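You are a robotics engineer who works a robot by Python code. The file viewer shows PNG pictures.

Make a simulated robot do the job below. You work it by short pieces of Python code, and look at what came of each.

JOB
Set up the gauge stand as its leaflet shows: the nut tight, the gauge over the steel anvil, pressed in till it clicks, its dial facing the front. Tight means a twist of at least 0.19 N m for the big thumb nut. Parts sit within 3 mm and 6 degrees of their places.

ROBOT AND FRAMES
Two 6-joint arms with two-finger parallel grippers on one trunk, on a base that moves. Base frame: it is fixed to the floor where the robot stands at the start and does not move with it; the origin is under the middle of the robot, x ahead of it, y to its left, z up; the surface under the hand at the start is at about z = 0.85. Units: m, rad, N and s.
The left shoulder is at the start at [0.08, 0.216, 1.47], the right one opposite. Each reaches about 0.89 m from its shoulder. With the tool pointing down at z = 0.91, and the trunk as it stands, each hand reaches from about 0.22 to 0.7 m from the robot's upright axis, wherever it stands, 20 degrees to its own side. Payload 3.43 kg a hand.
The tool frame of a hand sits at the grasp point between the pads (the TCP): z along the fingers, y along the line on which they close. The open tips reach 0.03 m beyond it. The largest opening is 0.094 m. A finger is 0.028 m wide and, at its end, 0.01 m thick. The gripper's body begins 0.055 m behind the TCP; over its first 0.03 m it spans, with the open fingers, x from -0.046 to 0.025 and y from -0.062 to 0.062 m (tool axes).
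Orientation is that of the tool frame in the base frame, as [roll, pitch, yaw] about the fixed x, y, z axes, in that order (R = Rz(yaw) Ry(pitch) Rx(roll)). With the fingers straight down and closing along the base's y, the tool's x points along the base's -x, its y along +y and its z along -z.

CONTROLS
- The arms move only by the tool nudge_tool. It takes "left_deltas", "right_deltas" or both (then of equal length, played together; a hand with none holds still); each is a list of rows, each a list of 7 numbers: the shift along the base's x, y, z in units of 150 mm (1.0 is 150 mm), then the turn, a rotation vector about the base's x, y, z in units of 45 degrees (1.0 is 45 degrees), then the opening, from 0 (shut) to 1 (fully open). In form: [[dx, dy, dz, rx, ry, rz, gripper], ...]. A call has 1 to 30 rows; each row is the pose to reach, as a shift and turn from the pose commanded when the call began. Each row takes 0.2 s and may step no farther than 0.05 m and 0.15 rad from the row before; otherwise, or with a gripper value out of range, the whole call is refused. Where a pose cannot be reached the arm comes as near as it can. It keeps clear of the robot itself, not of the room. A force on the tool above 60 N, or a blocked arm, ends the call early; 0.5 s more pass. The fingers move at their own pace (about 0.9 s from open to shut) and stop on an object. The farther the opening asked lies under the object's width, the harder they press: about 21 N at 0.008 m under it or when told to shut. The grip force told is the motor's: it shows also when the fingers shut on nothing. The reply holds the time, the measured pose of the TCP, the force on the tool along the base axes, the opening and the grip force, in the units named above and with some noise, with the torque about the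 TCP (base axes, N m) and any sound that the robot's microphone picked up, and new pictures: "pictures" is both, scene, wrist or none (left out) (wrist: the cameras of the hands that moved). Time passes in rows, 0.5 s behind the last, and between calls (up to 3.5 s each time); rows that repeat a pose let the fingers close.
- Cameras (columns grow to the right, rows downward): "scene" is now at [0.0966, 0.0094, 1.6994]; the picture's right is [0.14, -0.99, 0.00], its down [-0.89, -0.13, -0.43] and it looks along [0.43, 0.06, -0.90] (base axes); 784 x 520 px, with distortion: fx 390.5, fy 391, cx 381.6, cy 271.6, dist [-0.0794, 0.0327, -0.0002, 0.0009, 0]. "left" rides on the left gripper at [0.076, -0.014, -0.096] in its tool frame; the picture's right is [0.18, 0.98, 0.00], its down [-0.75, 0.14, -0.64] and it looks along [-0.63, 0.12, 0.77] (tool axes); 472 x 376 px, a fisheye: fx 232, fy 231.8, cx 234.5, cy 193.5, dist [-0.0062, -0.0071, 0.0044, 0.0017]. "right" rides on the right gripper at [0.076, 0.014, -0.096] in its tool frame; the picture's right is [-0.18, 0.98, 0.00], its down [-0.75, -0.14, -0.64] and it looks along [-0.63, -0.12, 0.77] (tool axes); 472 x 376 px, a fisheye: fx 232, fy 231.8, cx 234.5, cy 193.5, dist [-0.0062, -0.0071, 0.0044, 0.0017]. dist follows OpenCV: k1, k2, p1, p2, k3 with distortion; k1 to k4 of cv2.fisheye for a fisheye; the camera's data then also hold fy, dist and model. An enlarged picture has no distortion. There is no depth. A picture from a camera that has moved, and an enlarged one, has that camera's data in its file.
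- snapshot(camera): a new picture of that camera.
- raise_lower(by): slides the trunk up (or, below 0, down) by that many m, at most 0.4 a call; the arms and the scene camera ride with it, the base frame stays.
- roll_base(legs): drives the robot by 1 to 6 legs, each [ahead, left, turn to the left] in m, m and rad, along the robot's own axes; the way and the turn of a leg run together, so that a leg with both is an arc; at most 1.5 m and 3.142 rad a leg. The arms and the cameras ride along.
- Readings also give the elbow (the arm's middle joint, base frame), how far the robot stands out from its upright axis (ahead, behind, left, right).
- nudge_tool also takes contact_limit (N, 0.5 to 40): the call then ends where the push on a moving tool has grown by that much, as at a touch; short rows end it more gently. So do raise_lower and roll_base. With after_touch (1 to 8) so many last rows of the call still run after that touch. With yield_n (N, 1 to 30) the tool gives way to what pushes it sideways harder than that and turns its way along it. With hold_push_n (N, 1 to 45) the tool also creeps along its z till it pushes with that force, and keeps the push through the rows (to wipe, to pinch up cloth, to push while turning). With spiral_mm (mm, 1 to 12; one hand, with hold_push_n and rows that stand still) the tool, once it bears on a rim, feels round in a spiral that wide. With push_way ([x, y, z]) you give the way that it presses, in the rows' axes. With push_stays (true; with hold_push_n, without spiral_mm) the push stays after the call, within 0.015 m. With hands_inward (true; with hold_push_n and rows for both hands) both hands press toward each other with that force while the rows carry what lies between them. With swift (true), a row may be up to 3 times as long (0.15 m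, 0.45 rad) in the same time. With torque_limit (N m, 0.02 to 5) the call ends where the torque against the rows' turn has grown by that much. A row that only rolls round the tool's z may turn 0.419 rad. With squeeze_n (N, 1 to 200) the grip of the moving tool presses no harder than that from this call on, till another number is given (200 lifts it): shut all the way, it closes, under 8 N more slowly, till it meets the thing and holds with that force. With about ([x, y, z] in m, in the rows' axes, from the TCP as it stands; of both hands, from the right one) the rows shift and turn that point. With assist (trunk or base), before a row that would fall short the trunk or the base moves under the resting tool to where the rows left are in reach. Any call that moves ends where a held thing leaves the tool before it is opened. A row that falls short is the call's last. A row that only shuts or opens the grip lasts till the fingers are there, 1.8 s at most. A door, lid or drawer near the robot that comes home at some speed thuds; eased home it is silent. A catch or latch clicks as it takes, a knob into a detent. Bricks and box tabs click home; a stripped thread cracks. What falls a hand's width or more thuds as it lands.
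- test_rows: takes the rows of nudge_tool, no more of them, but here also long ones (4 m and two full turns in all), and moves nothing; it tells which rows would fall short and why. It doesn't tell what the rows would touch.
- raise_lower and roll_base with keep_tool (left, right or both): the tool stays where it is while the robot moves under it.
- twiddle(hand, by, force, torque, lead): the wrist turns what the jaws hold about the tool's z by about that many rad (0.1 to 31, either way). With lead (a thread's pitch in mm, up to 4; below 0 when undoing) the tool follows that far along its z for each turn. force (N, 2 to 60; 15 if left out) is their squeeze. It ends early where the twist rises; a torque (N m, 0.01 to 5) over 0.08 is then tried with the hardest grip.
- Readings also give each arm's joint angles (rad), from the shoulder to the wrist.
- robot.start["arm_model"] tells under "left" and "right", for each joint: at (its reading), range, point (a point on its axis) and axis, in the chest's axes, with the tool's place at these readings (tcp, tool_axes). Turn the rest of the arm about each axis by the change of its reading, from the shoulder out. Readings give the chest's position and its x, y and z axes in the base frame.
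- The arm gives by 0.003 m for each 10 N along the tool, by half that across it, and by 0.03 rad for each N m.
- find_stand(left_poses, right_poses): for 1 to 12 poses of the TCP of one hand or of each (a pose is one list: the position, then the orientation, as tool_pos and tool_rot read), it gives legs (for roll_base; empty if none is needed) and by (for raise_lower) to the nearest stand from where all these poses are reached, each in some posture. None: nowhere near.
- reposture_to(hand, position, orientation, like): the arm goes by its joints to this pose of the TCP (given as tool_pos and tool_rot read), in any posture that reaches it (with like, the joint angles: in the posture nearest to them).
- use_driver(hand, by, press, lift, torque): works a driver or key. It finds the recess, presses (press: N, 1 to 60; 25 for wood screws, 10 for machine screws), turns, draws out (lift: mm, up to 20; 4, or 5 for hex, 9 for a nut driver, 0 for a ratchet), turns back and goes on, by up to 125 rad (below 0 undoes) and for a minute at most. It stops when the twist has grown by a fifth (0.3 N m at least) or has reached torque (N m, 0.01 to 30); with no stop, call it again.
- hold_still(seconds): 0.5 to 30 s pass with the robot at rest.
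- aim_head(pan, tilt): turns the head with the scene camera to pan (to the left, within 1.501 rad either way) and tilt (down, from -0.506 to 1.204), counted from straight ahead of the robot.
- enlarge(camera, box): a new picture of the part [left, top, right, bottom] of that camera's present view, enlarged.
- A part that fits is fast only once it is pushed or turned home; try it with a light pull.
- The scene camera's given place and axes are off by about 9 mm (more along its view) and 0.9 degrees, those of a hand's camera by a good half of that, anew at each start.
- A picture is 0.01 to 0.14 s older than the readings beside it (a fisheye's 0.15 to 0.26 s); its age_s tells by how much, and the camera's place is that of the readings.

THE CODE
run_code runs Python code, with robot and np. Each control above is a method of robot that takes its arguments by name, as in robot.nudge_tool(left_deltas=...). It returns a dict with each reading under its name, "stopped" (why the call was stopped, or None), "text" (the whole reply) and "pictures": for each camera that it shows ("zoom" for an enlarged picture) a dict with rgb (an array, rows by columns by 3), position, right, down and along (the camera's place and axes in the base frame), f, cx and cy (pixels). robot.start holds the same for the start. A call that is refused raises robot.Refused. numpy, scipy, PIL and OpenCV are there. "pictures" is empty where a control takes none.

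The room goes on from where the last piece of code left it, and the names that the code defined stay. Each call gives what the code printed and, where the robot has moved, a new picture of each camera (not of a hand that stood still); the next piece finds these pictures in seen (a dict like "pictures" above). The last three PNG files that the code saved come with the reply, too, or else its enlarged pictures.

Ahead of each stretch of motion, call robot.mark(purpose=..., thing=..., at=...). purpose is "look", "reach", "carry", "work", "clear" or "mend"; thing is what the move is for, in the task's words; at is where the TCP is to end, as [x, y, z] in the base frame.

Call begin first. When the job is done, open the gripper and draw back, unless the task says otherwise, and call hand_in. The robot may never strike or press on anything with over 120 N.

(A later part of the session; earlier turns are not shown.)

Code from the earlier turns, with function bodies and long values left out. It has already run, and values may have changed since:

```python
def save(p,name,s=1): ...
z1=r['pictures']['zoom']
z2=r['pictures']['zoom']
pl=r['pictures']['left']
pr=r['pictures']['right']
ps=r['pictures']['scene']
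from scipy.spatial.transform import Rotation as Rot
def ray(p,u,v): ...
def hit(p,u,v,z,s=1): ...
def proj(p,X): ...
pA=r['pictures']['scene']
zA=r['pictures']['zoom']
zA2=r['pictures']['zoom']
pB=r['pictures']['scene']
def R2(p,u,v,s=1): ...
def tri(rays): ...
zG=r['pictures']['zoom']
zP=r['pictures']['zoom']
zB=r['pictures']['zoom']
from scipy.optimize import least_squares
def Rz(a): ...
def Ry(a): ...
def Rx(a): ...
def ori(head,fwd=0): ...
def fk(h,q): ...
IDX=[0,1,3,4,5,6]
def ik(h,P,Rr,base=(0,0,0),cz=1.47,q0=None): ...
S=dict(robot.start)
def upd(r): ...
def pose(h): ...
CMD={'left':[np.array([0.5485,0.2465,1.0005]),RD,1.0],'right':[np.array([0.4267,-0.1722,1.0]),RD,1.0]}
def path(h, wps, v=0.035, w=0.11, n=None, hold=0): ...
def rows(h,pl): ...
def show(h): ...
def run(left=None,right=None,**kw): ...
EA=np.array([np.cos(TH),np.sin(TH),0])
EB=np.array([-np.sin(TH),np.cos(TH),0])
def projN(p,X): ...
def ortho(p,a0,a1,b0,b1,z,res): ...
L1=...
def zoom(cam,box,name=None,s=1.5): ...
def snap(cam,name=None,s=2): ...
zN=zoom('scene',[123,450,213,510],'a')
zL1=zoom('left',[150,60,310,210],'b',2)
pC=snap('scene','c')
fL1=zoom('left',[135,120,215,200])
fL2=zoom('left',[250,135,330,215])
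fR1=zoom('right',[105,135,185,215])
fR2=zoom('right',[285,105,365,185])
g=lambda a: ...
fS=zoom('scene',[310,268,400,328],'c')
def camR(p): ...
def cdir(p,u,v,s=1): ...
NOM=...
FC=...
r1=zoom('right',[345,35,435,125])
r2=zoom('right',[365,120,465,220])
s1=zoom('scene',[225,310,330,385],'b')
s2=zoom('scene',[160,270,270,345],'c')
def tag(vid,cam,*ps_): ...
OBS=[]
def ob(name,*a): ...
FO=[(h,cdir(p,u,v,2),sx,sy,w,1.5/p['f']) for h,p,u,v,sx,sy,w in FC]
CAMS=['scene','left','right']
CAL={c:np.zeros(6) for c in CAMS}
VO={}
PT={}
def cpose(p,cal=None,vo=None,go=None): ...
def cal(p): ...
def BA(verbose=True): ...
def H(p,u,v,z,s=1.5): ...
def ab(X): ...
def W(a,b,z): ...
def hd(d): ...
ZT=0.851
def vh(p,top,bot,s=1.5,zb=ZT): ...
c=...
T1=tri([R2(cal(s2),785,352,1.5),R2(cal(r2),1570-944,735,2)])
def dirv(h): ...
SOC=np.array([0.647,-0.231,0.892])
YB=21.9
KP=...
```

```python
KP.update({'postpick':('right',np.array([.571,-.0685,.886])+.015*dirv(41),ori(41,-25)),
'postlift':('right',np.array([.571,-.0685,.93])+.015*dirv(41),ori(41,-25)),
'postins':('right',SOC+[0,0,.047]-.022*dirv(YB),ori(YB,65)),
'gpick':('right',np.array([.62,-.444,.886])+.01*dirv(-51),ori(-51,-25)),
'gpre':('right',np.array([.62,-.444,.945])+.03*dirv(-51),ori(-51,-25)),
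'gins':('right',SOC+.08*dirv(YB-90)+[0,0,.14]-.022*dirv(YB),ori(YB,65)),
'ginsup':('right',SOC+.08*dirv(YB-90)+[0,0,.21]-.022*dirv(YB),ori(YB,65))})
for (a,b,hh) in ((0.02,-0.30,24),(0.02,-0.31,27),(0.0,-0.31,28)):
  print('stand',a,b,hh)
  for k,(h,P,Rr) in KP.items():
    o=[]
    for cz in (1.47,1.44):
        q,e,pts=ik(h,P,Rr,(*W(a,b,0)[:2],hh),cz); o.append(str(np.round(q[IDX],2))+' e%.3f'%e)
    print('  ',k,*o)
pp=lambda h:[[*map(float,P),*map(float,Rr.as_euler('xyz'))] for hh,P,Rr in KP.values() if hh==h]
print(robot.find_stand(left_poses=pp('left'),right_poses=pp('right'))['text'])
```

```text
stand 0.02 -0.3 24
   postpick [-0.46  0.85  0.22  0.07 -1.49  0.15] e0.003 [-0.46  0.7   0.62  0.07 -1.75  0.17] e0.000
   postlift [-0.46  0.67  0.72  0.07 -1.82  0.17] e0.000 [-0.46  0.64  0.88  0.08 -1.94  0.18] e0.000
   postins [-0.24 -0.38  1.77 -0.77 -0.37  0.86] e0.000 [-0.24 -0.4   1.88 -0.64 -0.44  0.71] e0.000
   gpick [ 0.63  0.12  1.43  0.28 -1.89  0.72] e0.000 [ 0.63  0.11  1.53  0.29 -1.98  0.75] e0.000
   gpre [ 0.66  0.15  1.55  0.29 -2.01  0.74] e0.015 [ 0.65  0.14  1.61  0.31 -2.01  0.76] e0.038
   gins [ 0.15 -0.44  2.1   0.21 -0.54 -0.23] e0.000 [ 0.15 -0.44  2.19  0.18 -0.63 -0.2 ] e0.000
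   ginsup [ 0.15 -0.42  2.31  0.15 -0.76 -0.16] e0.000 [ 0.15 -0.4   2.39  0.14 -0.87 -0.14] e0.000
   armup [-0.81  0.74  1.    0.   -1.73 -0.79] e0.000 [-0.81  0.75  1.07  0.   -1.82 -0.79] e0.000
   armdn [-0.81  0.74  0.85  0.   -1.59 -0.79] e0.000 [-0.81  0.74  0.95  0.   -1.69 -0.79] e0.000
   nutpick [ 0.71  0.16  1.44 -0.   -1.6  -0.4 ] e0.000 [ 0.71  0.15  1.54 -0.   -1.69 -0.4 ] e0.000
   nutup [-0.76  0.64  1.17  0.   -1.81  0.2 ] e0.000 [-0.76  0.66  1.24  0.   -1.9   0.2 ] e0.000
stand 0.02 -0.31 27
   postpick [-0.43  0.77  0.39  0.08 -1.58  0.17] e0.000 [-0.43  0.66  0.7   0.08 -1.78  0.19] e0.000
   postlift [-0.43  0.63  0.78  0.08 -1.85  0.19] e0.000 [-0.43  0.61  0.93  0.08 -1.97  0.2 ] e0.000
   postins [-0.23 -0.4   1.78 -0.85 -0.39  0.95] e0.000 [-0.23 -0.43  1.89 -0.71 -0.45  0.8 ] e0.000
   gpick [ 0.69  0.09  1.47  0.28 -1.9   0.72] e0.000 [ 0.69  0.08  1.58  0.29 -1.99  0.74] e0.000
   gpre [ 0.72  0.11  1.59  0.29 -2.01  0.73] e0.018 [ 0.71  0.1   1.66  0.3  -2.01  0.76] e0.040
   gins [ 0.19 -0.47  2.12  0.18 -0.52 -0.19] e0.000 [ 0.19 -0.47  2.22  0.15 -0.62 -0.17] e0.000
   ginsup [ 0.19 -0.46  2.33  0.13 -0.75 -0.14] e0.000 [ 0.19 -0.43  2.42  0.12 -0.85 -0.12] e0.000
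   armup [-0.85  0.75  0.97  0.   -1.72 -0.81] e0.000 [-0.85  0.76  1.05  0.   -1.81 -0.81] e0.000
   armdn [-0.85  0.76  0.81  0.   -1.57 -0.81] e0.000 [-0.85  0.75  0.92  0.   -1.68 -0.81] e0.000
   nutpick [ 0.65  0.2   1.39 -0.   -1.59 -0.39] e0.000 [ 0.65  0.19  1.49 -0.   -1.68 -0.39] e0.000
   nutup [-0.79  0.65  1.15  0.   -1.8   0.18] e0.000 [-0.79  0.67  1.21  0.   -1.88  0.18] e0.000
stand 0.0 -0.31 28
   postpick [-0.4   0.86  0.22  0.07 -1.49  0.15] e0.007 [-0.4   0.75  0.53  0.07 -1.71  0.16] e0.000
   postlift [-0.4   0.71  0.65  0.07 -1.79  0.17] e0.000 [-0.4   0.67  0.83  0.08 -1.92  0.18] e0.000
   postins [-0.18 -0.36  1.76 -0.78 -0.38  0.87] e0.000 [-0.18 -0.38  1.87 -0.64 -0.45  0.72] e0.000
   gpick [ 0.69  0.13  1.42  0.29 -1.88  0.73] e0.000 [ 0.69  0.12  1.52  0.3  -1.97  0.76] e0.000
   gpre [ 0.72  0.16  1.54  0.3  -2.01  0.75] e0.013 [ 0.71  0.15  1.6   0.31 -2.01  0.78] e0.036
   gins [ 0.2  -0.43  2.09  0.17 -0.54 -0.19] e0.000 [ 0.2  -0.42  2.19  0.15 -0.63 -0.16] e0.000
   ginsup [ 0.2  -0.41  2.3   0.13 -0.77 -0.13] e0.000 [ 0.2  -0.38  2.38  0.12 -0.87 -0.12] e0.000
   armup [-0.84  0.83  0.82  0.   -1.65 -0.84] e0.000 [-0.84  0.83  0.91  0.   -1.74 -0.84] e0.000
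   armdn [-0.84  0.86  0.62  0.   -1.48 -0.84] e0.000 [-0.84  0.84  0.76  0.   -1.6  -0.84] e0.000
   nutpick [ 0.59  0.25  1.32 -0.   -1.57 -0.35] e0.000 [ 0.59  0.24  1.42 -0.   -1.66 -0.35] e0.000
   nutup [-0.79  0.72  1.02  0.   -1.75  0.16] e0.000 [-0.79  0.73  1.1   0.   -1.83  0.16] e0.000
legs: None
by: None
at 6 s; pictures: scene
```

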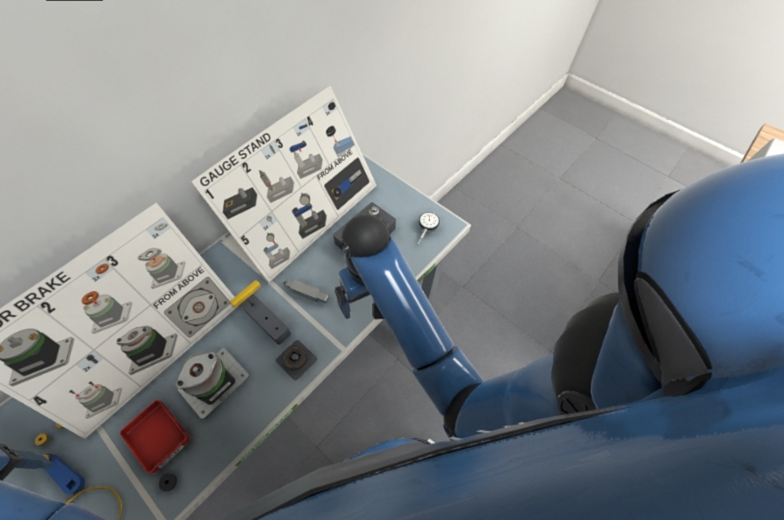

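```python
def loc(k,st,dz=0):
    h,P,Rr=KP[k];B=Rz(st[2]);return (B.inv().apply(P-W(st[0],st[1],0))+[0,0,dz],B.inv()*Rr,1.0)
for st in ((0.02,-0.305,26),(0.0,-0.30,26)):
  for seq,dz in ((['postlift','postpick','postlift','postins'],0.02),(['gpick','ginsup','gins'],0.0)):
    pl_=path('right',[loc(k,st,dz) for k in seq],n=30)
    print(st,seq,robot.test_rows(right_deltas=rows('right',pl_))['text'])
```

```text
(0.02, -0.305, 26) ['postlift', 'postpick', 'postlift', 'postins'] right hand would fall short: row 2, 3, 4, 5, 6, 7, 8 (row 2: joint 5 at its end (1 is at the shoulder); short by 0.009 m and 0.035 rad; another posture of the arm reaches the last pose; with assist the robot looks for a place from which the rows are in reach)
(0.02, -0.305, 26) ['gpick', 'ginsup', 'gins'] every row is in reach
(0.0, -0.3, 26) ['postlift', 'postpick', 'postlift', 'postins'] right hand would fall short: row 2, 3, 4, 5, 6, 7, 8 (row 2: joint 5 at its end (1 is at the shoulder); short by 0.009 m and 0.035 rad; another posture of the arm reaches the last pose; with assist the robot looks for a place from which the rows are in reach)
(0.0, -0.3, 26) ['gpick', 'ginsup', 'gins'] every row is in reach
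at 6 s; pictures: scene
```

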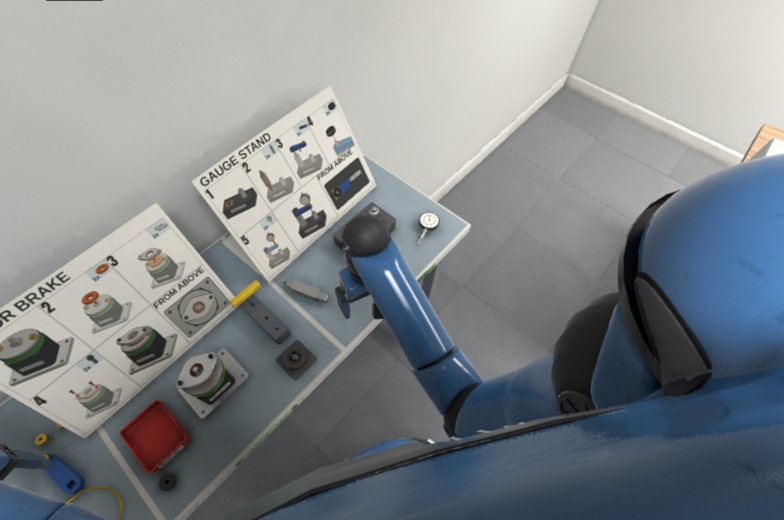

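```python
sq=np.mean([PT[k] for k in PT if k.startswith('sq_')],0); hA=hd(PT['bush']-sq); G=(sq+PT['bush'])/2; G[2]=0.885; print(G,hA)
robot.mark(purpose='reach',thing='the blue arm of the gauge stand',at=[float(x) for x in G])
r=run(left=path('left',[(G+[0,0,.04],ori(hA),0.54),(G,ori(hA),0.54)],v=0.02))
L2=snap('left'); zL2=zoom('left',[150,40,320,270],'a',2); tag('l2','left',L2,zL2); print(zL2['rgb'].shape)
```

```text
[0.4032 0.5239 0.885 ] 31.70025458720351
left t 7.8 pos [0.4043 0.525  0.8821] dcmd mm [ 1.1  1.1 -2.9] drot deg [-0.06  0.16  0.02] F [0.0, -0.8, 0.0] T [-0.02, 0.0, -0.01] open 0.051 0.1 q [0.761, 0.267, 0.0, 1.288, 0.0, -1.559, -0.208]
stopped: None | {"left joints allow a turn about the tool's z of": [2.793, -3.142]}
(472, 472, 3)
at 8 s; pictures: scene, left, a.png
```

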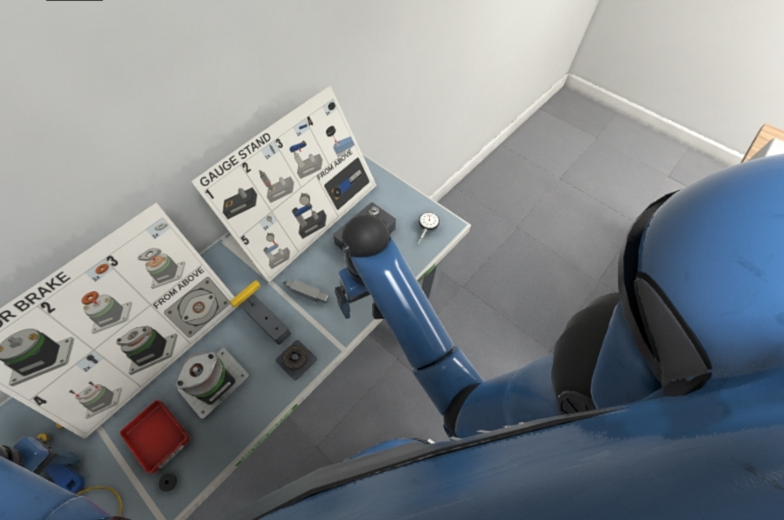

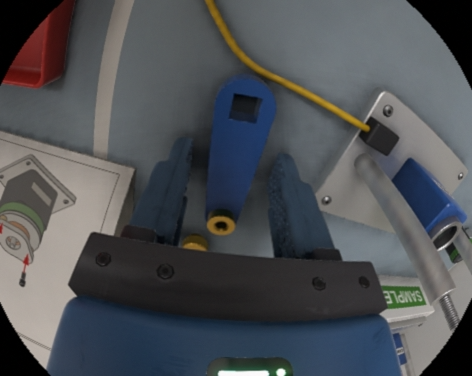

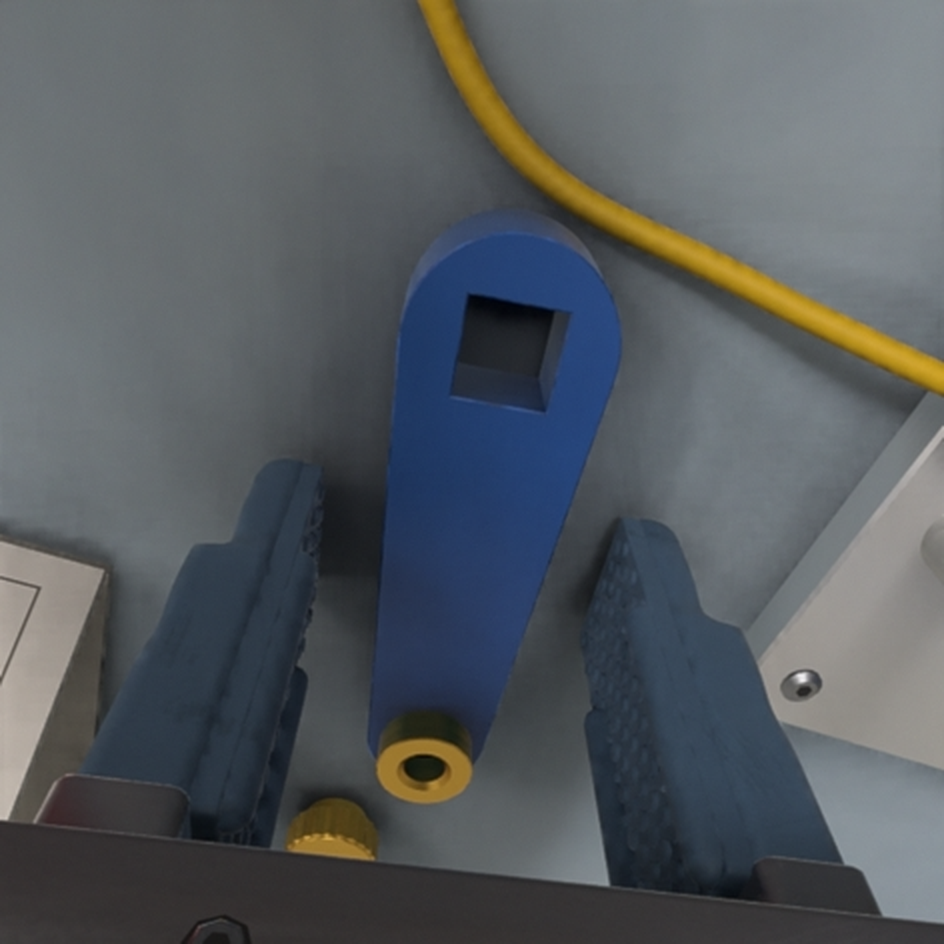

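```python
def toolof(p):
    h=p['cam'];R=camR(p)*NOM[h][1].inv();return np.array(p['position'])-R.apply(NOM[h][0]),R
print(toolof(zL2)[0],toolof(snap('left'))[0])
ob('sq_nr',(zL2,468,293,2));ob('sq_nl',(zL2,573,312,2));ob('sq_fl',(zL2,546,411,2));ob('sq_fr',(zL2,450,396,2));ob('bush',(zL2,424.5,769,2));ob('lfr',(zL2,40,587,2));ob('lco',(zL2,104,570,2))
BA(('sq','bush','lco'))
sq=np.mean([PT[k] for k in PT if k.startswith('sq_')],0);p,R=toolof(zL2);print(R.inv().apply(sq-p),R.inv().apply(PT['bush']-p))
```

```text
[0.4047 0.5238 0.8847] [0.4047 0.5238 0.8847]
scene [ 2.3 -3.8 -4.7] [0.56 0.67 0.24] sd [1.6 2.4 1.8] [0.14 0.1  0.09]
left [ 1.  -2.5 -1.3] [0.28 0.16 0.03] sd [0.5 0.7 2.2] [0.23 0.18 0.11]
right [2.6 2.4 5.2] [-0.5   0.16 -0.07] sd [0.6 0.8 1.5] [0.28 0.2  0.1 ]
finger [0.0139 0.0013 0.03  ]
l0 [-0.8  0.1 -0.6  0.2  0.7 -0.1]
l1 [ 0.4 -0.7 -0.8 -0.5  0.2 -0.1]
l2 [-0.1  0.7  0.9  0.3 -0.3  0.2]
r0 [ 0.9 -0.   0.5  0.4 -0.8 -0.6]
s0 [-0.1 -0.  -0.1  0.   0.6 -0.1]
s1 [-0.1  0.2  0.3  0.4  0.   0.3]
s2 [-0.  -0.2 -0.1 -0.6 -0.1 -0.3]
bush [0.4378 0.5446 0.8735] [1.3 1.2 2.5] [0.2 0.5 1.  0.8 0.3 0.6]
lco [0.4513 0.4763 0.8558] [1.3 1.  2.4] [0.1 0.2 0.2 0.5 0.5 0.2]
sq_fl [0.3719 0.5125 0.8649] [1.1 1.2 2.8] [0.4 0.4 0.6 0.4]
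sq_fr [0.3798 0.5001 0.8655] [1.1 1.1 2.7] [0.2 0.3 0.1 0.3]
sq_nl [0.3595 0.5048 0.8654] [1.1 1.1 2.7] [0.3 0.8 0.8 0.8]
sq_nr [0.3673 0.4925 0.8655] [1.1 1.1 2.6] [1.  0.3 1.4 0.5]
fing res [0.2 0.8 0.9 0.1 1.3 0.6 2.7]
[0.041  0.0003 0.0195] [-0.0391  0.0003  0.011 ]
at 8 s; pictures: none, as the robot has not moved
```

```python
def still(h,g=None,n=1): return [(CMD[h][0],CMD[h][1],CMD[h][2] if g is None else g)]*n
r=run(left=still('left',0.0))
zL3=zoom('left',[150,40,320,270],'a',2)
if 0.018<S['left_opening']<0.034:
    G=CMD['left'][0]
    pl_=path('left',[(G+[0,0,.035],ori(hA),0),((0.375,0.46,0.965),ori(hA-3),0),((0.335,0.33,0.985),ori(10),0)])
    t=robot.test_rows(left_deltas=rows('left',pl_))['text'];print(t)
    if 'would fall short' not in t:
        robot.mark(purpose='carry',thing='the blue arm of the gauge stand',at=[0.335,0.33,0.985])
        r=run(left=pl_); zL4=zoom('left',[150,40,320,270],'b',2)
```

```text
left t 9.2 pos [0.4046 0.525  0.8819] dcmd mm [ 1.4  1.1 -3.1] drot deg [-0.06  0.16  0.02] F [-0.2, 0.9, 0.2] T [0.03, -0.01, 0.0] open 0.0283 20.6 q [0.761, 0.269, 0.0, 1.286, 0.0, -1.559, -0.208]
stopped: None | {'left_mean force': [0.06, 0.04, -0.11], 'right_mean force': [-0.11, 0.17, 0.08], "left joints allow a turn about the tool's z of": [2.793, -3.142]}
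every row is in reach
left t 11.6 pos [0.3363 0.334  0.9839] dcmd mm [ 1.3  4.  -1.1] drot deg [-0.04  0.4   0.12] F [0.1, 0.3, -1.2] T [0.0, 0.02, 0.0] open 0.0283 20.3 q [0.431, -0.175, 0.0, 2.121, 0.0, -1.953, -0.255]
stopped: None | {"left joints allow a turn about the tool's z of": [2.618, -3.142]}
at 12 s; pictures: scene, left, a.png, b.png
```

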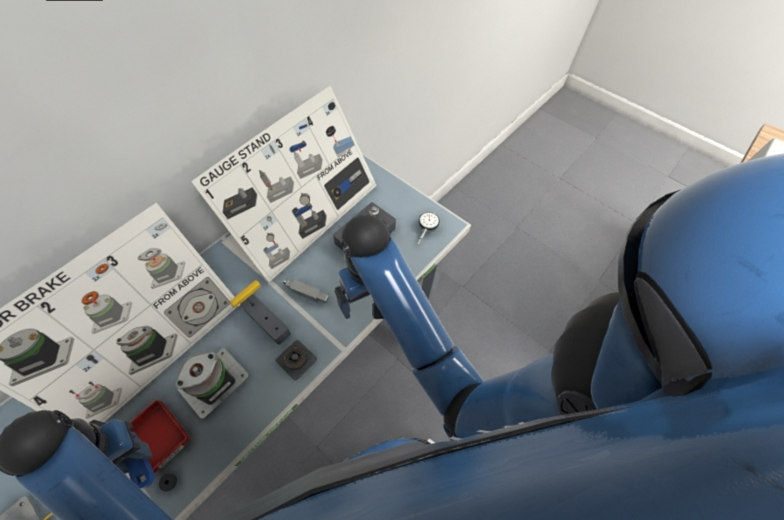

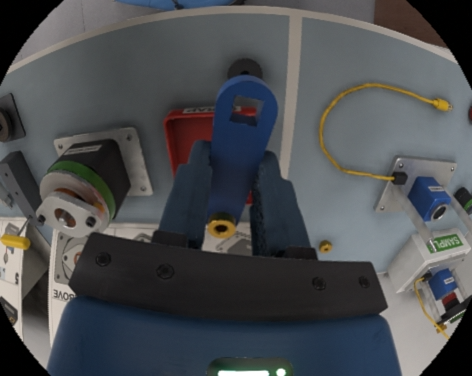

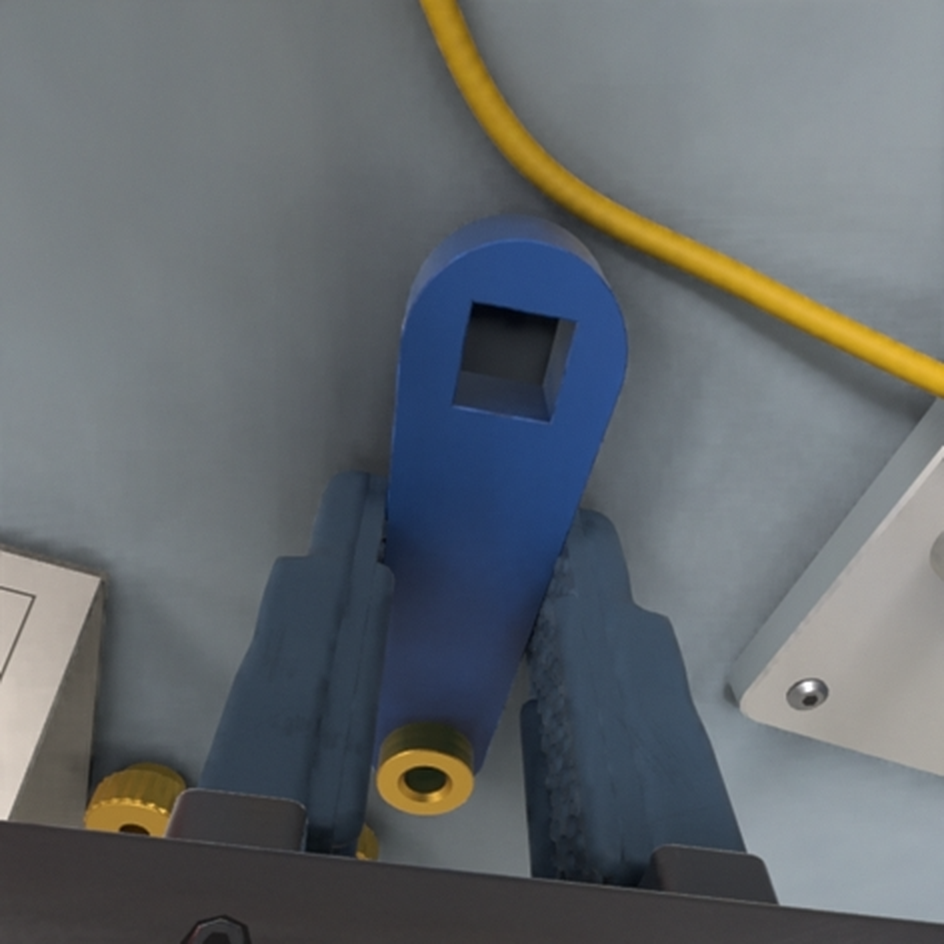

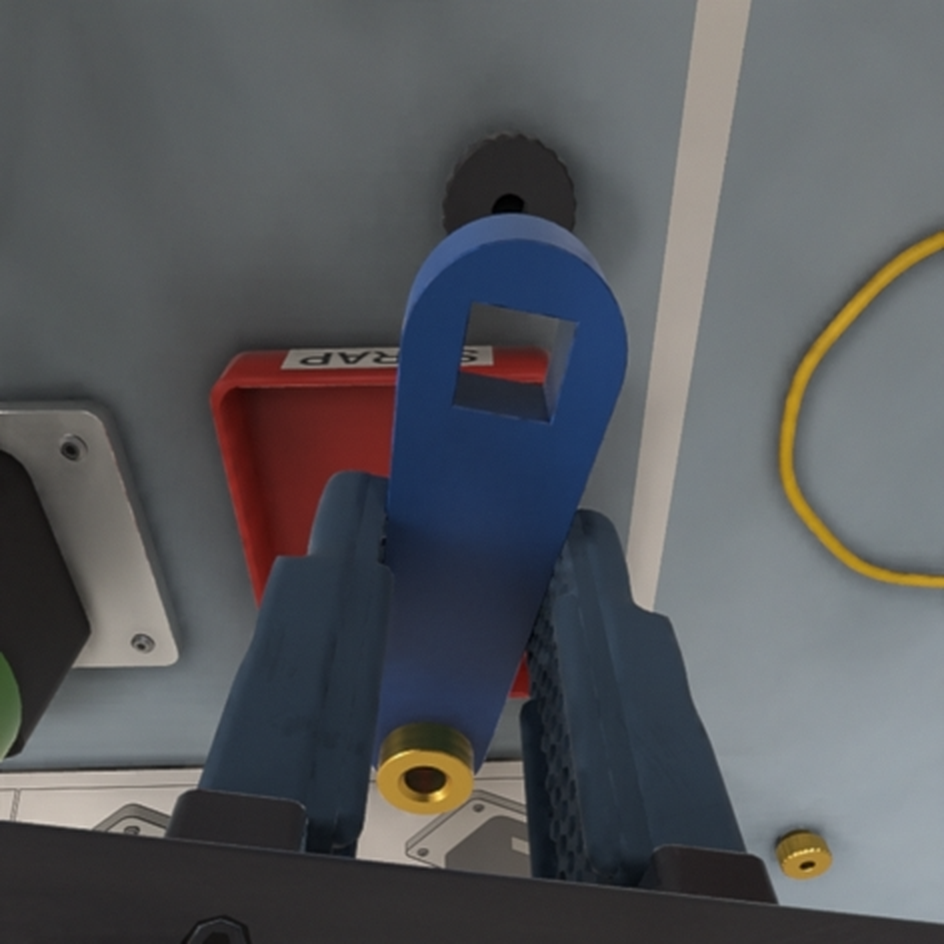

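```python
for p in (pl,zL1,zL2,zL3,zL4,snap('left')): print(toolof(p)[0],p.get('tool',[0])[0],p.get('cmd',[0])[0],p['age_s'])
q=seen['left'];q['cam']='left';print(toolof(q)[0])
print(r['text'])
print(fk('left',S['left_joint angles'])[0]+S['chest position'])
print(fk('left',[0.761, 0.269, 0.0, 1.286, 0.0, -1.559, -0.208])[0]+S['chest position'])
```

```text
[0.55   0.2462 1.0014] 0 0 0.177
[0.3862 0.5276 0.9668] [0.3854 0.5271 0.966 ] [0.385 0.528 0.965] 0.199
[0.4047 0.5238 0.8847] [0.4043 0.525  0.8821] [0.4032 0.5239 0.885 ] 0.182
[0.4049 0.5238 0.8846] [0.4046 0.525  0.8819] [0.4032 0.5239 0.885 ] 0.197
[0.3359 0.3337 0.9849] [0.3363 0.334  0.9839] [0.335 0.33  0.985] 0.196
[0.3359 0.3337 0.9849] [0.3363 0.334  0.9839] [0.335 0.33  0.985] 0.196
[0.3359 0.3337 0.9849]
t: 11.6
left_tool_pos: [0.3363, 0.334, 0.9839]
left_tool_rot: [3.141, -0.007, -2.965]
left_force: [0.1, 0.3, -1.2]
left_torque: [0.0, 0.02, 0.0]
left_opening: 0.0283
left_gripper_force: 20.3
left_joint angles: [0.431, -0.175, 0.0, 2.121, 0.0, -1.953, -0.255]
left_elbow: [0.058, 0.2055, 1.1078]
right_tool_pos: [0.4271, -0.172, 0.9994]
right_tool_rot: [-3.142, -0.001, -3.141]
right_force: [0.0, -0.2, 0.8]
right_torque: [-0.02, 0.0, -0.01]
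right_opening: 0.0941
right_gripper_force: 0.0
right_joint angles: [-0.124, 0.023, 0.0, 1.969, 0.0, -1.991, 0.124]
right_elbow: [0.1287, -0.2121, 1.1121]
left joints allow a turn about the tool's z of: [2.618, -3.142]
trunk travel left (down, up): [-0.802, 0.038]
robot x, y, heading: [-0.0027, -0.0014, 0.001]
stands out: [0.474, 0.332, 0.385, 0.304]
chest position: [0.0013, 0.0006, 1.4701]
chest axes: [[1.0, 0.0, -0.0003], [0.0, 1.0, -0.0002], [0.0003, 0.0002, 1.0]]
head pan, tilt: [-0.449, 1.051]
[0.3363 0.3336 0.984 ]
[0.4056 0.5253 0.8839]
at 12 s; pictures: none, as the robot has not moved
```

```python
zL5=zoom('left',[150,40,320,270],'a',2); print(toolof(zL5)[0])
zL6=zoom('left',[0,90,160,270],'b',2)
s3=zoom('scene',[160,345,265,425],'c')
```

```text
[0.3359 0.3337 0.9849]
at 12 s; pictures: a.png, b.png, c.png
```

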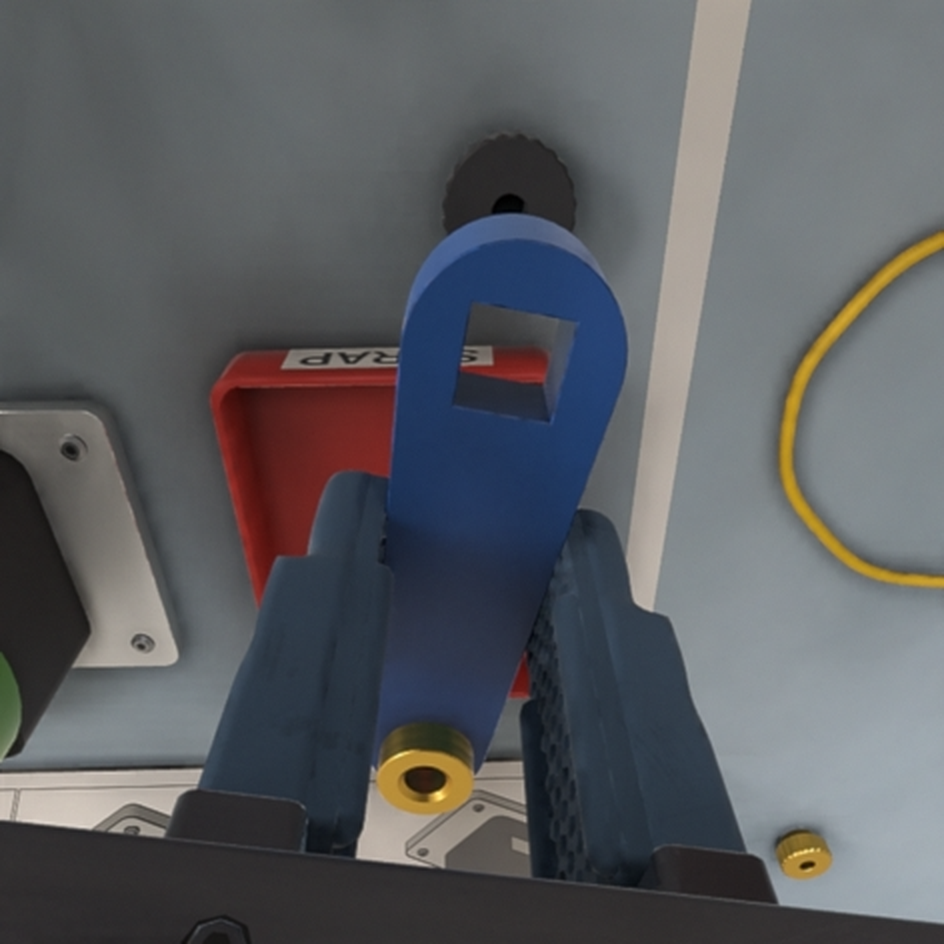

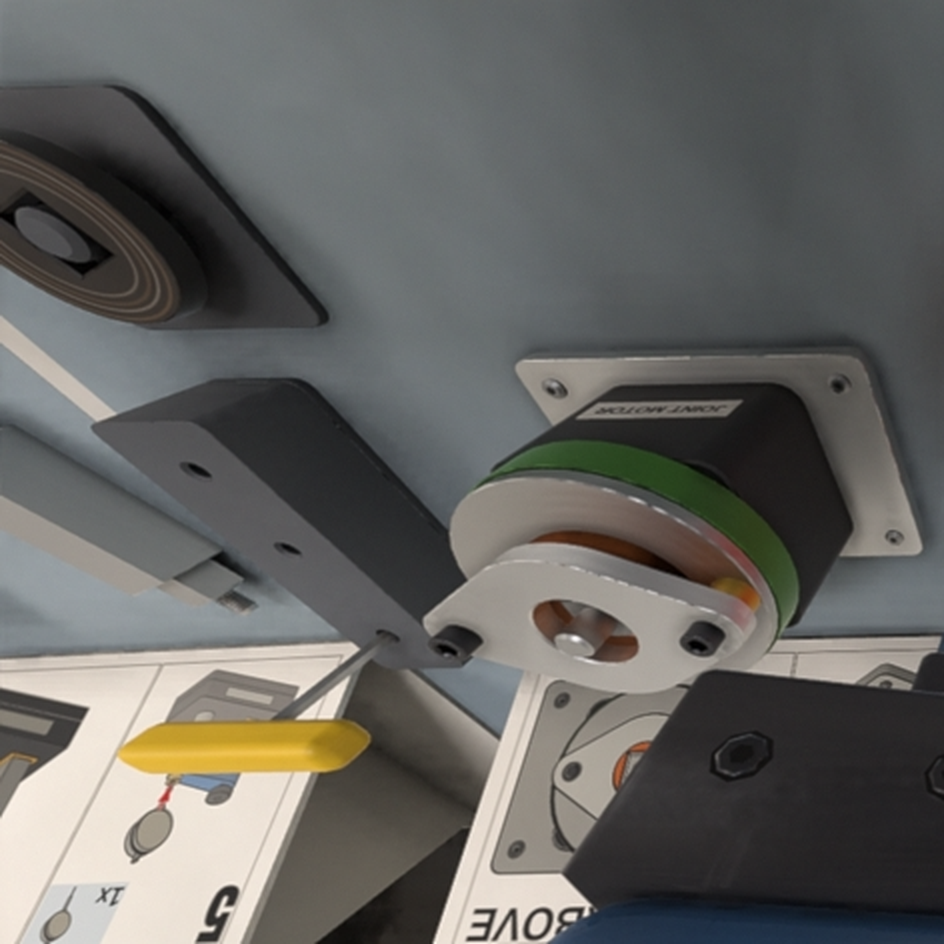

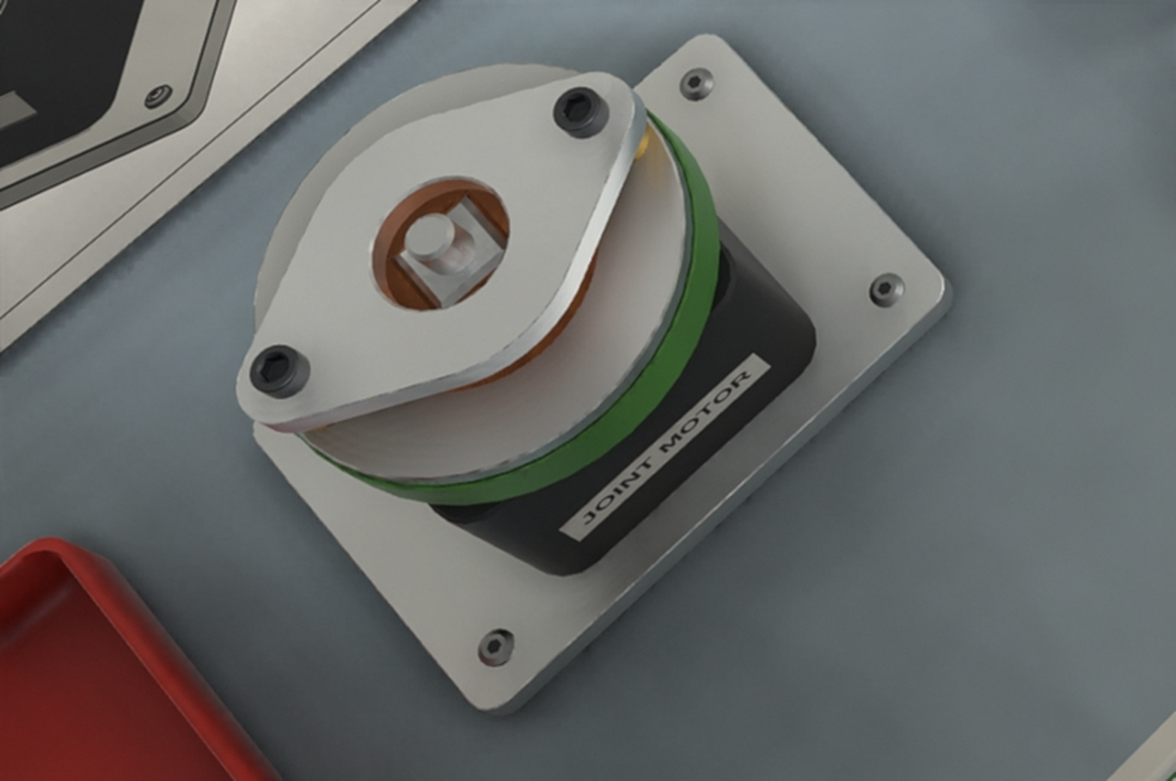

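```python
tag('l4','left',zL4,zL5,zL6);tag('l3','left',zL3);tag('s2','scene',s3)
zL2['position']=zL2['position']+[0,0,.002]; L2['position']=zL2['position']
ob('lfr',(zL3,35,595,2));ob('lco',(zL3,100,576,2));ob('cs',(zL3,810,698,2),(zL2,804,689,2),(zB,203,767,1.5),(zA2,241,216,1.5))
ob('m1',(zL6,551,389,2),(s3,884,288,1.5));ob('m2',(s3,694,82,1.5))
ob('m3',(zL6,839,385,2),(zL5,71,449,2),(s3,494,646,1.5));ob('m4',(zL6,894,538,2),(zL5,141,644,2),(pl,528,69,2))
ob('ms1',(zL6,446,649,2),(s3,576,106,1.5),(pl,234,36,2));ob('ms2',(zL6,697,645,2),(s3,273,367,1.5))
ob('h1',(zL6,195,470,2));ob('h2',(zL6,287,548,2));ob('disc',(zL6,45,233,2));ob('p1',(zL6,561,701,2));ob('p3',(zL6,516,849,2));ob('brass',(zL5,807,865,2))
ob('nut',(zL5,509,206,2),(zN,573,414,1.5))
BA()
```

```text
scene [ 2.6 -3.7 -4.6] [0.57 0.65 0.26] sd [1.5 2.1 1.7] [0.13 0.1  0.08]
left [ 0.8 -3.  -0.6] [0.14 0.21 0.11] sd [0.4 0.6 2. ] [0.17 0.14 0.09]
right [2.6 2.7 5.7] [-0.36  0.16 -0.05] sd [0.5 0.7 1.4] [0.24 0.18 0.09]
finger [0.0139 0.0011 0.03  ]
l0 [-1.   0.2 -0.4  0.3  0.8  0.4]
l1 [ 0.3 -1.  -0.1 -0.6 -0.  -0.1]
l2 [-0.3  0.6  0.1  0.2  0.   0.2]
l3 [-0.2  0.5 -0.3  0.1  0.1  0.3]
l4 [ 0.4 -0.5  0.1  0.1 -0.4 -1. ]
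r0 [ 1.  -0.   0.6  0.5 -0.7 -0.7]
s0 [-0.1 -0.  -0.1  0.1  0.6 -0. ]
s1 [ 0.   0.2  0.2  0.5 -0.2  0.1]
s2 [-0.1 -0.1  0.  -0.4  0.  -0.2]
brass [0.4866 0.5549 0.8656] [1.4 1.1 2.4] [0.2 0.4 0.6 0.5]
bush [0.4378 0.5446 0.8742] [1.2 1.1 2.2] [0.3 0.6 1.  0.9 0.3 0.4]
cs [0.3778 0.5926 0.8641] [1.1 1.8 2.6] [0.3 0.1 0.7 0.9]
disc [0.4216 0.0125 0.8732] [1.1 0.7 2.1] [1.  0.6 0.6]
gTL [0.7823 0.0678 1.11  ] [18.   2.  15.7] [0.6 0.6 0.3]
gco [0.6395 0.0061 0.8527] [1.9 0.8 2.8] [0.6 0.9 0.7 0.9]
h1 [0.4971 0.0263 0.8865] [1.3 0.6 2.1] [0.3 0.3 0.3 0.1]
h2 [0.531  0.0397 0.8867] [1.3 0.7 2.2] [0.2 0.2 0.4 0.5]
lco [0.4514 0.4764 0.8562] [1.2 0.8 2.1] [0.5 0.  0.2 0.6 0.6 0.4 0.7]
lfr [0.4582 0.4691 0.8618] [1.2 0.8 2.1] [0.3 0.8 0.9 0.4 0.2]
m1 [0.4363 0.1327 0.8604] [1.1 0.6 2.2] [0.3 0.7 0.5 0.7]
m2 [0.5055 0.1601 0.8602] [1.3 0.6 2.4] [0.3 0.5 0.9 0.4]
m3 [0.3965 0.2331 0.8611] [1.1 0.6 2.3] [0.5 0.5 0.6]
m4 [0.4652 0.2603 0.8605] [1.4 0.7 2.3] [0.2 0.6 0.8]
mTR [0.7514 0.1452 1.1153] [16.7  3.6 15.1] [0.3 0.3 0.2]
ms1 [0.4648 0.1621 0.9567] [1.2 0.6 2. ] [0.1 0.1 0.1]
ms2 [0.4371 0.2309 0.9569] [1.2 0.6 2. ] [0.1 0.1]
nut [0.2926 0.3282 0.8692] [1. 1. 3.] [1.2 0.9]
p1 [0.6134 0.1159 0.8822] [1.6 0.7 2.3] [0.5 0.8 3.8 1.3]
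p2 [0.5759 0.21   0.8811] [1.6 0.7 2.5] [0.1 0.2 0.3]
p3 [0.6466 0.1297 0.941 ] [1.7 0.7 2.2] [0.6 0.3 0.2]
p4 [0.598  0.2019 0.9112] [1.6 0.7 2.4] [0.2 0.4 0.7]
p5 [0.6082 0.2231 0.9414] [2.  0.8 2.8] [0.4 0.8]
pc [0.611  0.1695 0.9115] [1.7 0.8 2.5] [0.2 0.1]
sq_fl [0.372  0.5126 0.8655] [1.  1.  2.5] [0.2 0.3 0.5 0.3]
sq_fr [0.3799 0.5002 0.866 ] [1.  0.9 2.4] [0.1 0.5 0.  0.3]
sq_nl [0.3596 0.5049 0.866 ] [1.  1.  2.4] [0.5 0.6 0.8 0.9]
sq_nr [0.3675 0.4926 0.866 ] [1.  0.9 2.3] [0.9 0.5 1.5 0.5]
ten1 [ 0.5207 -0.1001  0.8722] [1.6 0.8 2.5] [0.2 0.6 0.8]
ten2 [ 0.5306 -0.1122  0.8731] [1.7 0.8 2.6] [0.2 0.4 0.6]
fing res [0.4 0.9 0.8 0.1 1.5 0.6 2.7]
at 12 s; pictures: none, as the robot has not moved
```

```python
robot.mark(purpose='carry',thing='the blue arm, to the gauge stand',at=[0.29,0.173,0.985])
r=upd(robot.roll_base(legs=[[0.069,-0.3005,float(np.radians(26))]]))
print(r['text'])
for h in ('left','right'): CMD[h]=[*pose(h),CMD[h][2]]
```

```text
t: 13.8
left_tool_pos: [0.2913, 0.1723, 0.9844]
left_tool_rot: [-3.14, 0.0, -2.517]
left_force: [0.0, -0.4, -1.8]
left_torque: [-0.02, -0.02, -0.02]
left_opening: 0.0283
left_gripper_force: 21.0
left_joint angles: [0.429, -0.178, 0.0, 2.124, 0.0, -1.948, -0.253]
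left_elbow: [0.0952, -0.0679, 1.1061]
right_tool_pos: [0.5913, -0.2442, 1.0002]
right_tool_rot: [-3.141, -0.001, -2.695]
right_force: [0.5, 0.6, 0.2]
right_torque: [-0.03, 0.02, 0.03]
right_opening: 0.0941
right_gripper_force: 0.0
right_joint angles: [-0.124, 0.023, 0.0, 1.97, 0.0, -1.993, 0.124]
right_elbow: [0.3359, -0.408, 1.1097]
trunk travel left (down, up): [-0.802, 0.038]
robot x, y, heading: [0.1295, -0.2751, 0.445]
stands out: [0.473, 0.385, 0.387, 0.376]
chest position: [0.1309, -0.2719, 1.4698]
chest axes: [[0.9021, 0.4315, 0.0007], [-0.4315, 0.9021, -0.0021], [-0.0015, 0.0016, 1.0]]
head pan, tilt: [-0.449, 1.051]
at 14 s; pictures: scene, right, left
```

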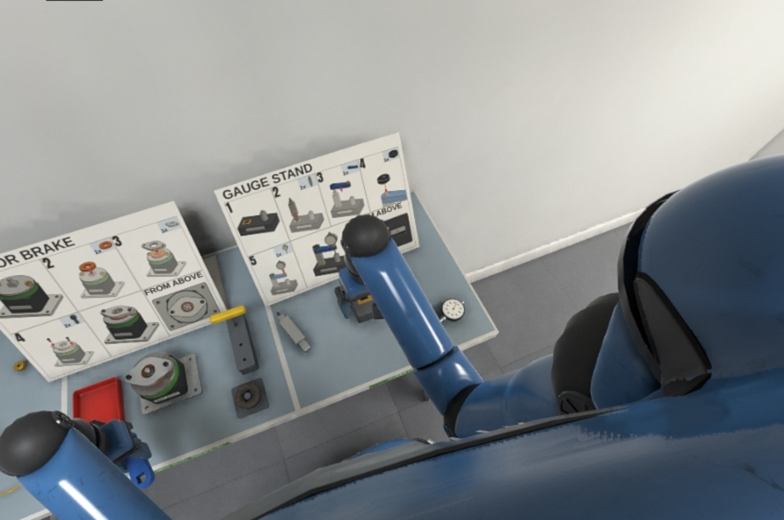

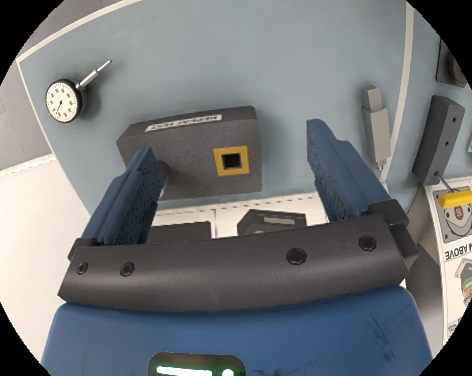

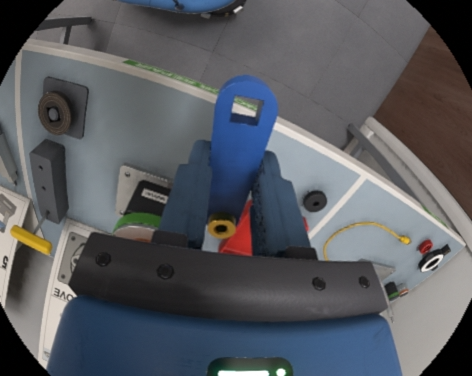

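```python
robot.mark(purpose='look',thing='the post and the socket',at=[0.5913,-0.2442,1.0])
r=upd(robot.aim_head(pan=-0.05,tilt=1.1))
for h in ('left','right'): CMD[h]=[*pose(h),CMD[h][2]]; show(h)
print(S['chest position'],S['chest axes'],S['robot x, y, heading'])
R1=snap('right'); ra=zoom('right',[185,110,275,200],'a',2); rb=zoom('right',[325,75,435,185],'b',2); rc=zoom('right',[30,45,125,135],'c',2)
tag('r1','right',R1,ra,rb,rc); print(toolof(R1)[0])
```

```text
left t 15.1 pos [0.2912 0.1701 0.985 ] dcmd mm [0. 0. 0.] drot deg [0. 0. 0.] F [-1.1, -0.6, -0.5] T [0.01, -0.04, 0.02] open 0.0283 21.5 q [0.429, -0.178, 0.0, 2.124, -0.002, -1.948, -0.251]
right t 15.1 pos [ 0.5931 -0.2453  0.9996] dcmd mm [0. 0. 0.] drot deg [0. 0. 0.] F [0.8, 0.8, 0.3] T [-0.02, 0.01, -0.04] open 0.0941 0.1 q [-0.124, 0.023, 0.0, 1.97, 0.0, -1.993, 0.124]
[0.1329, -0.2751, 1.4696] [[0.9023, 0.431, -0.0001], [-0.431, 0.9023, -0.0004], [-0.0001, 0.0004, 1.0]] [0.1297, -0.2754, 0.444]
[ 0.5925 -0.2471  1.0006]
at 15 s; pictures: scene, a.png, b.png, c.png
```

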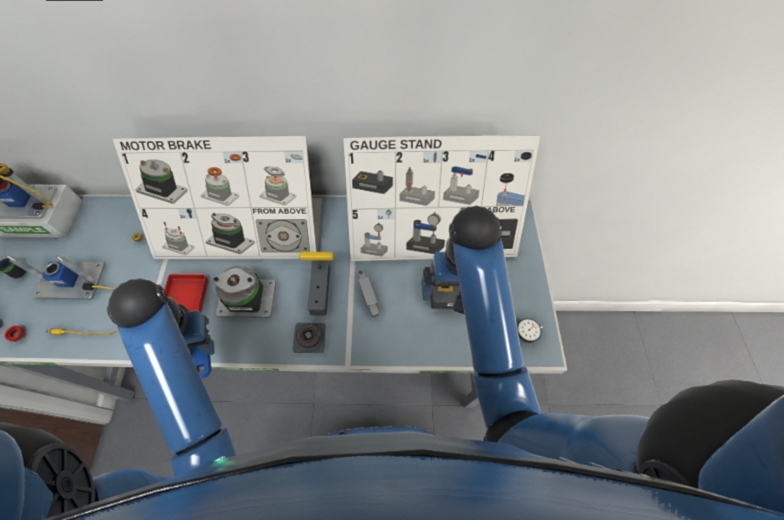

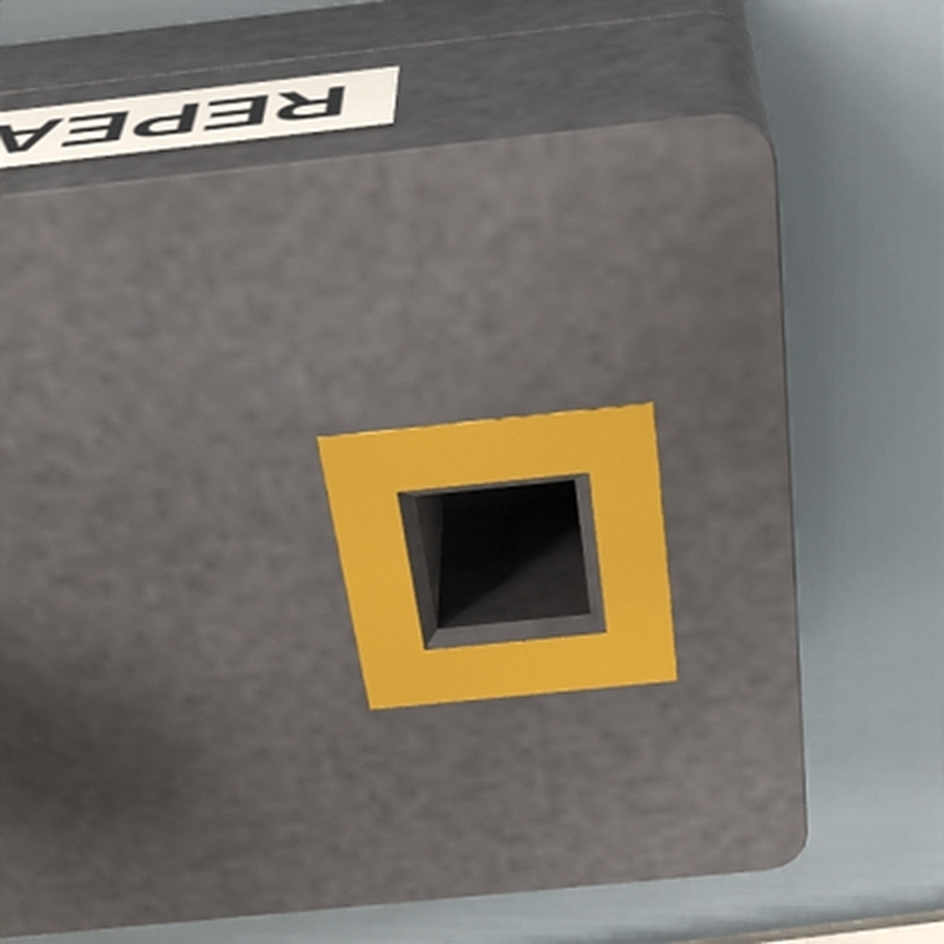

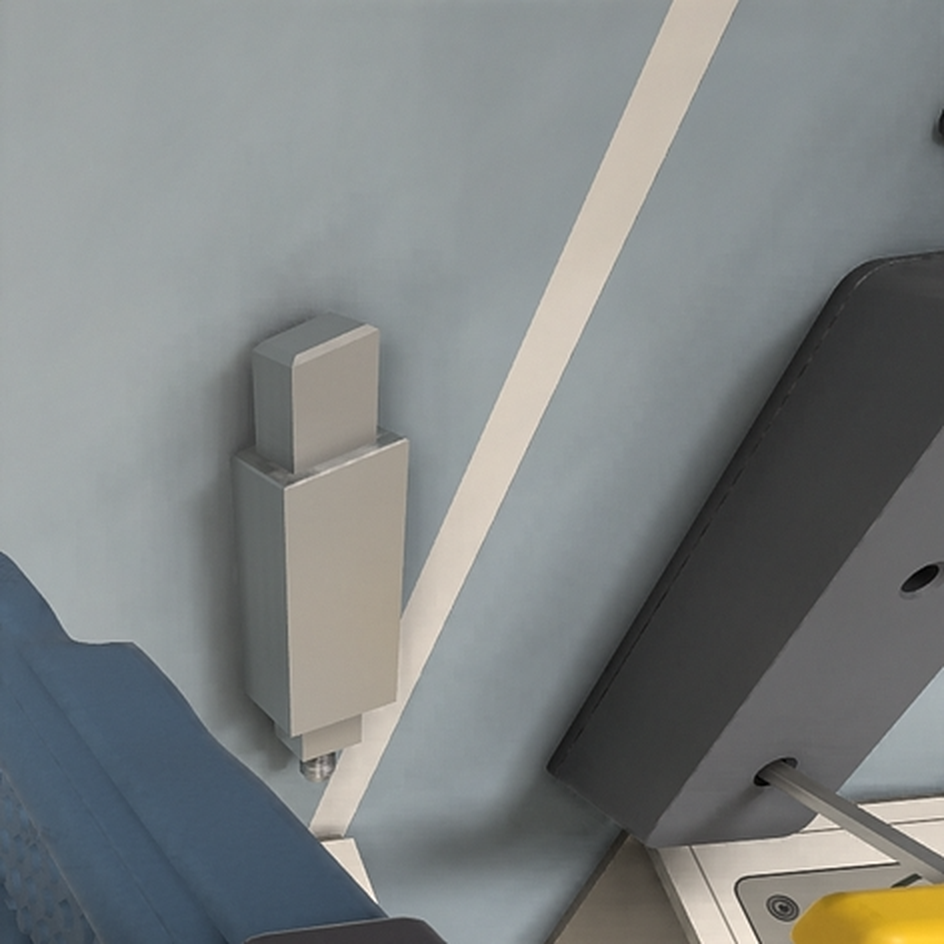

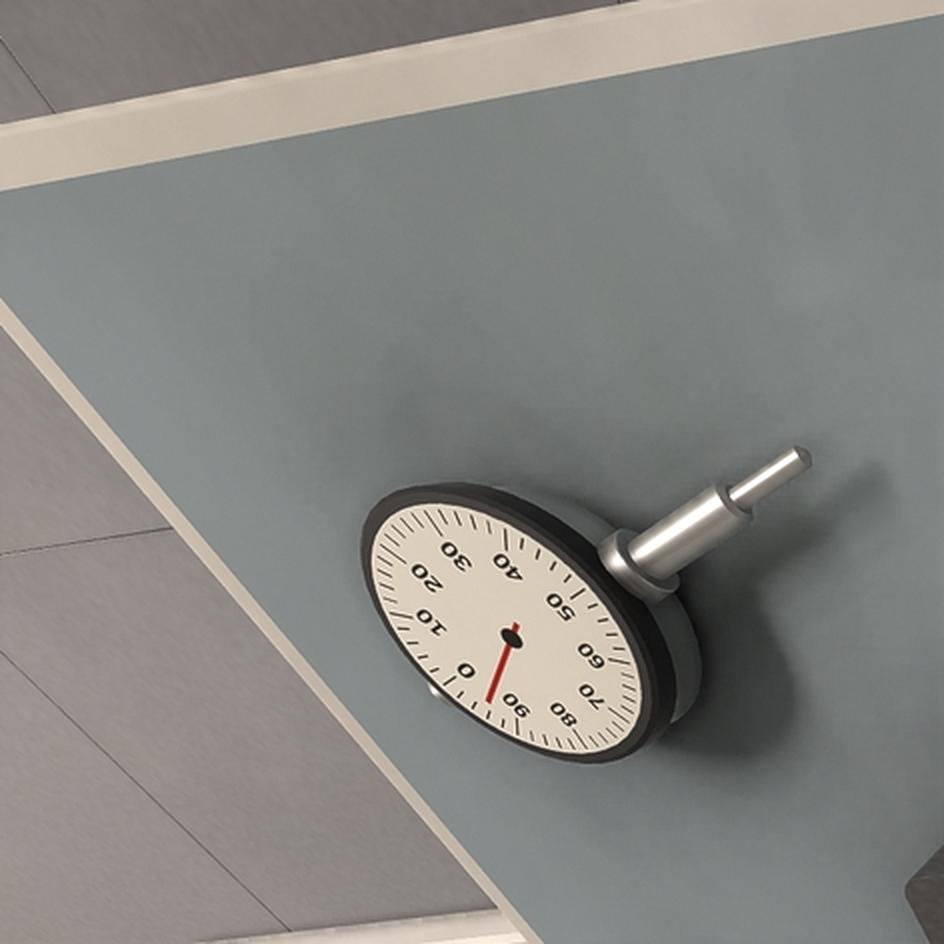

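```python
S3=snap('scene')
def zat(cam,X,half,name=None,s=None):
    p=snap(cam);u,v=proj(cal(p),X)
    hh,ww=p['rgb'].shape[:2]
    hx=half*1.5 if cam=='scene' else half
    return zoom(cam,[max(0,u-hx),max(0,v-half),min(ww,u+hx),min(hh,v+half)],name,s or (1.5 if cam=='scene' else 2))
sa=zat('scene',[.56,-.03,.87],36,'a'); sb=zat('scene',[.42,.15,.87],55,'b'); rd=zoom('right',[385,95,471,215],'c',2)
tag('s3','scene',S3,sa,sb);tag('r1','right',rd)
```

```text
at 15 s; pictures: a.png, b.png, c.png
```

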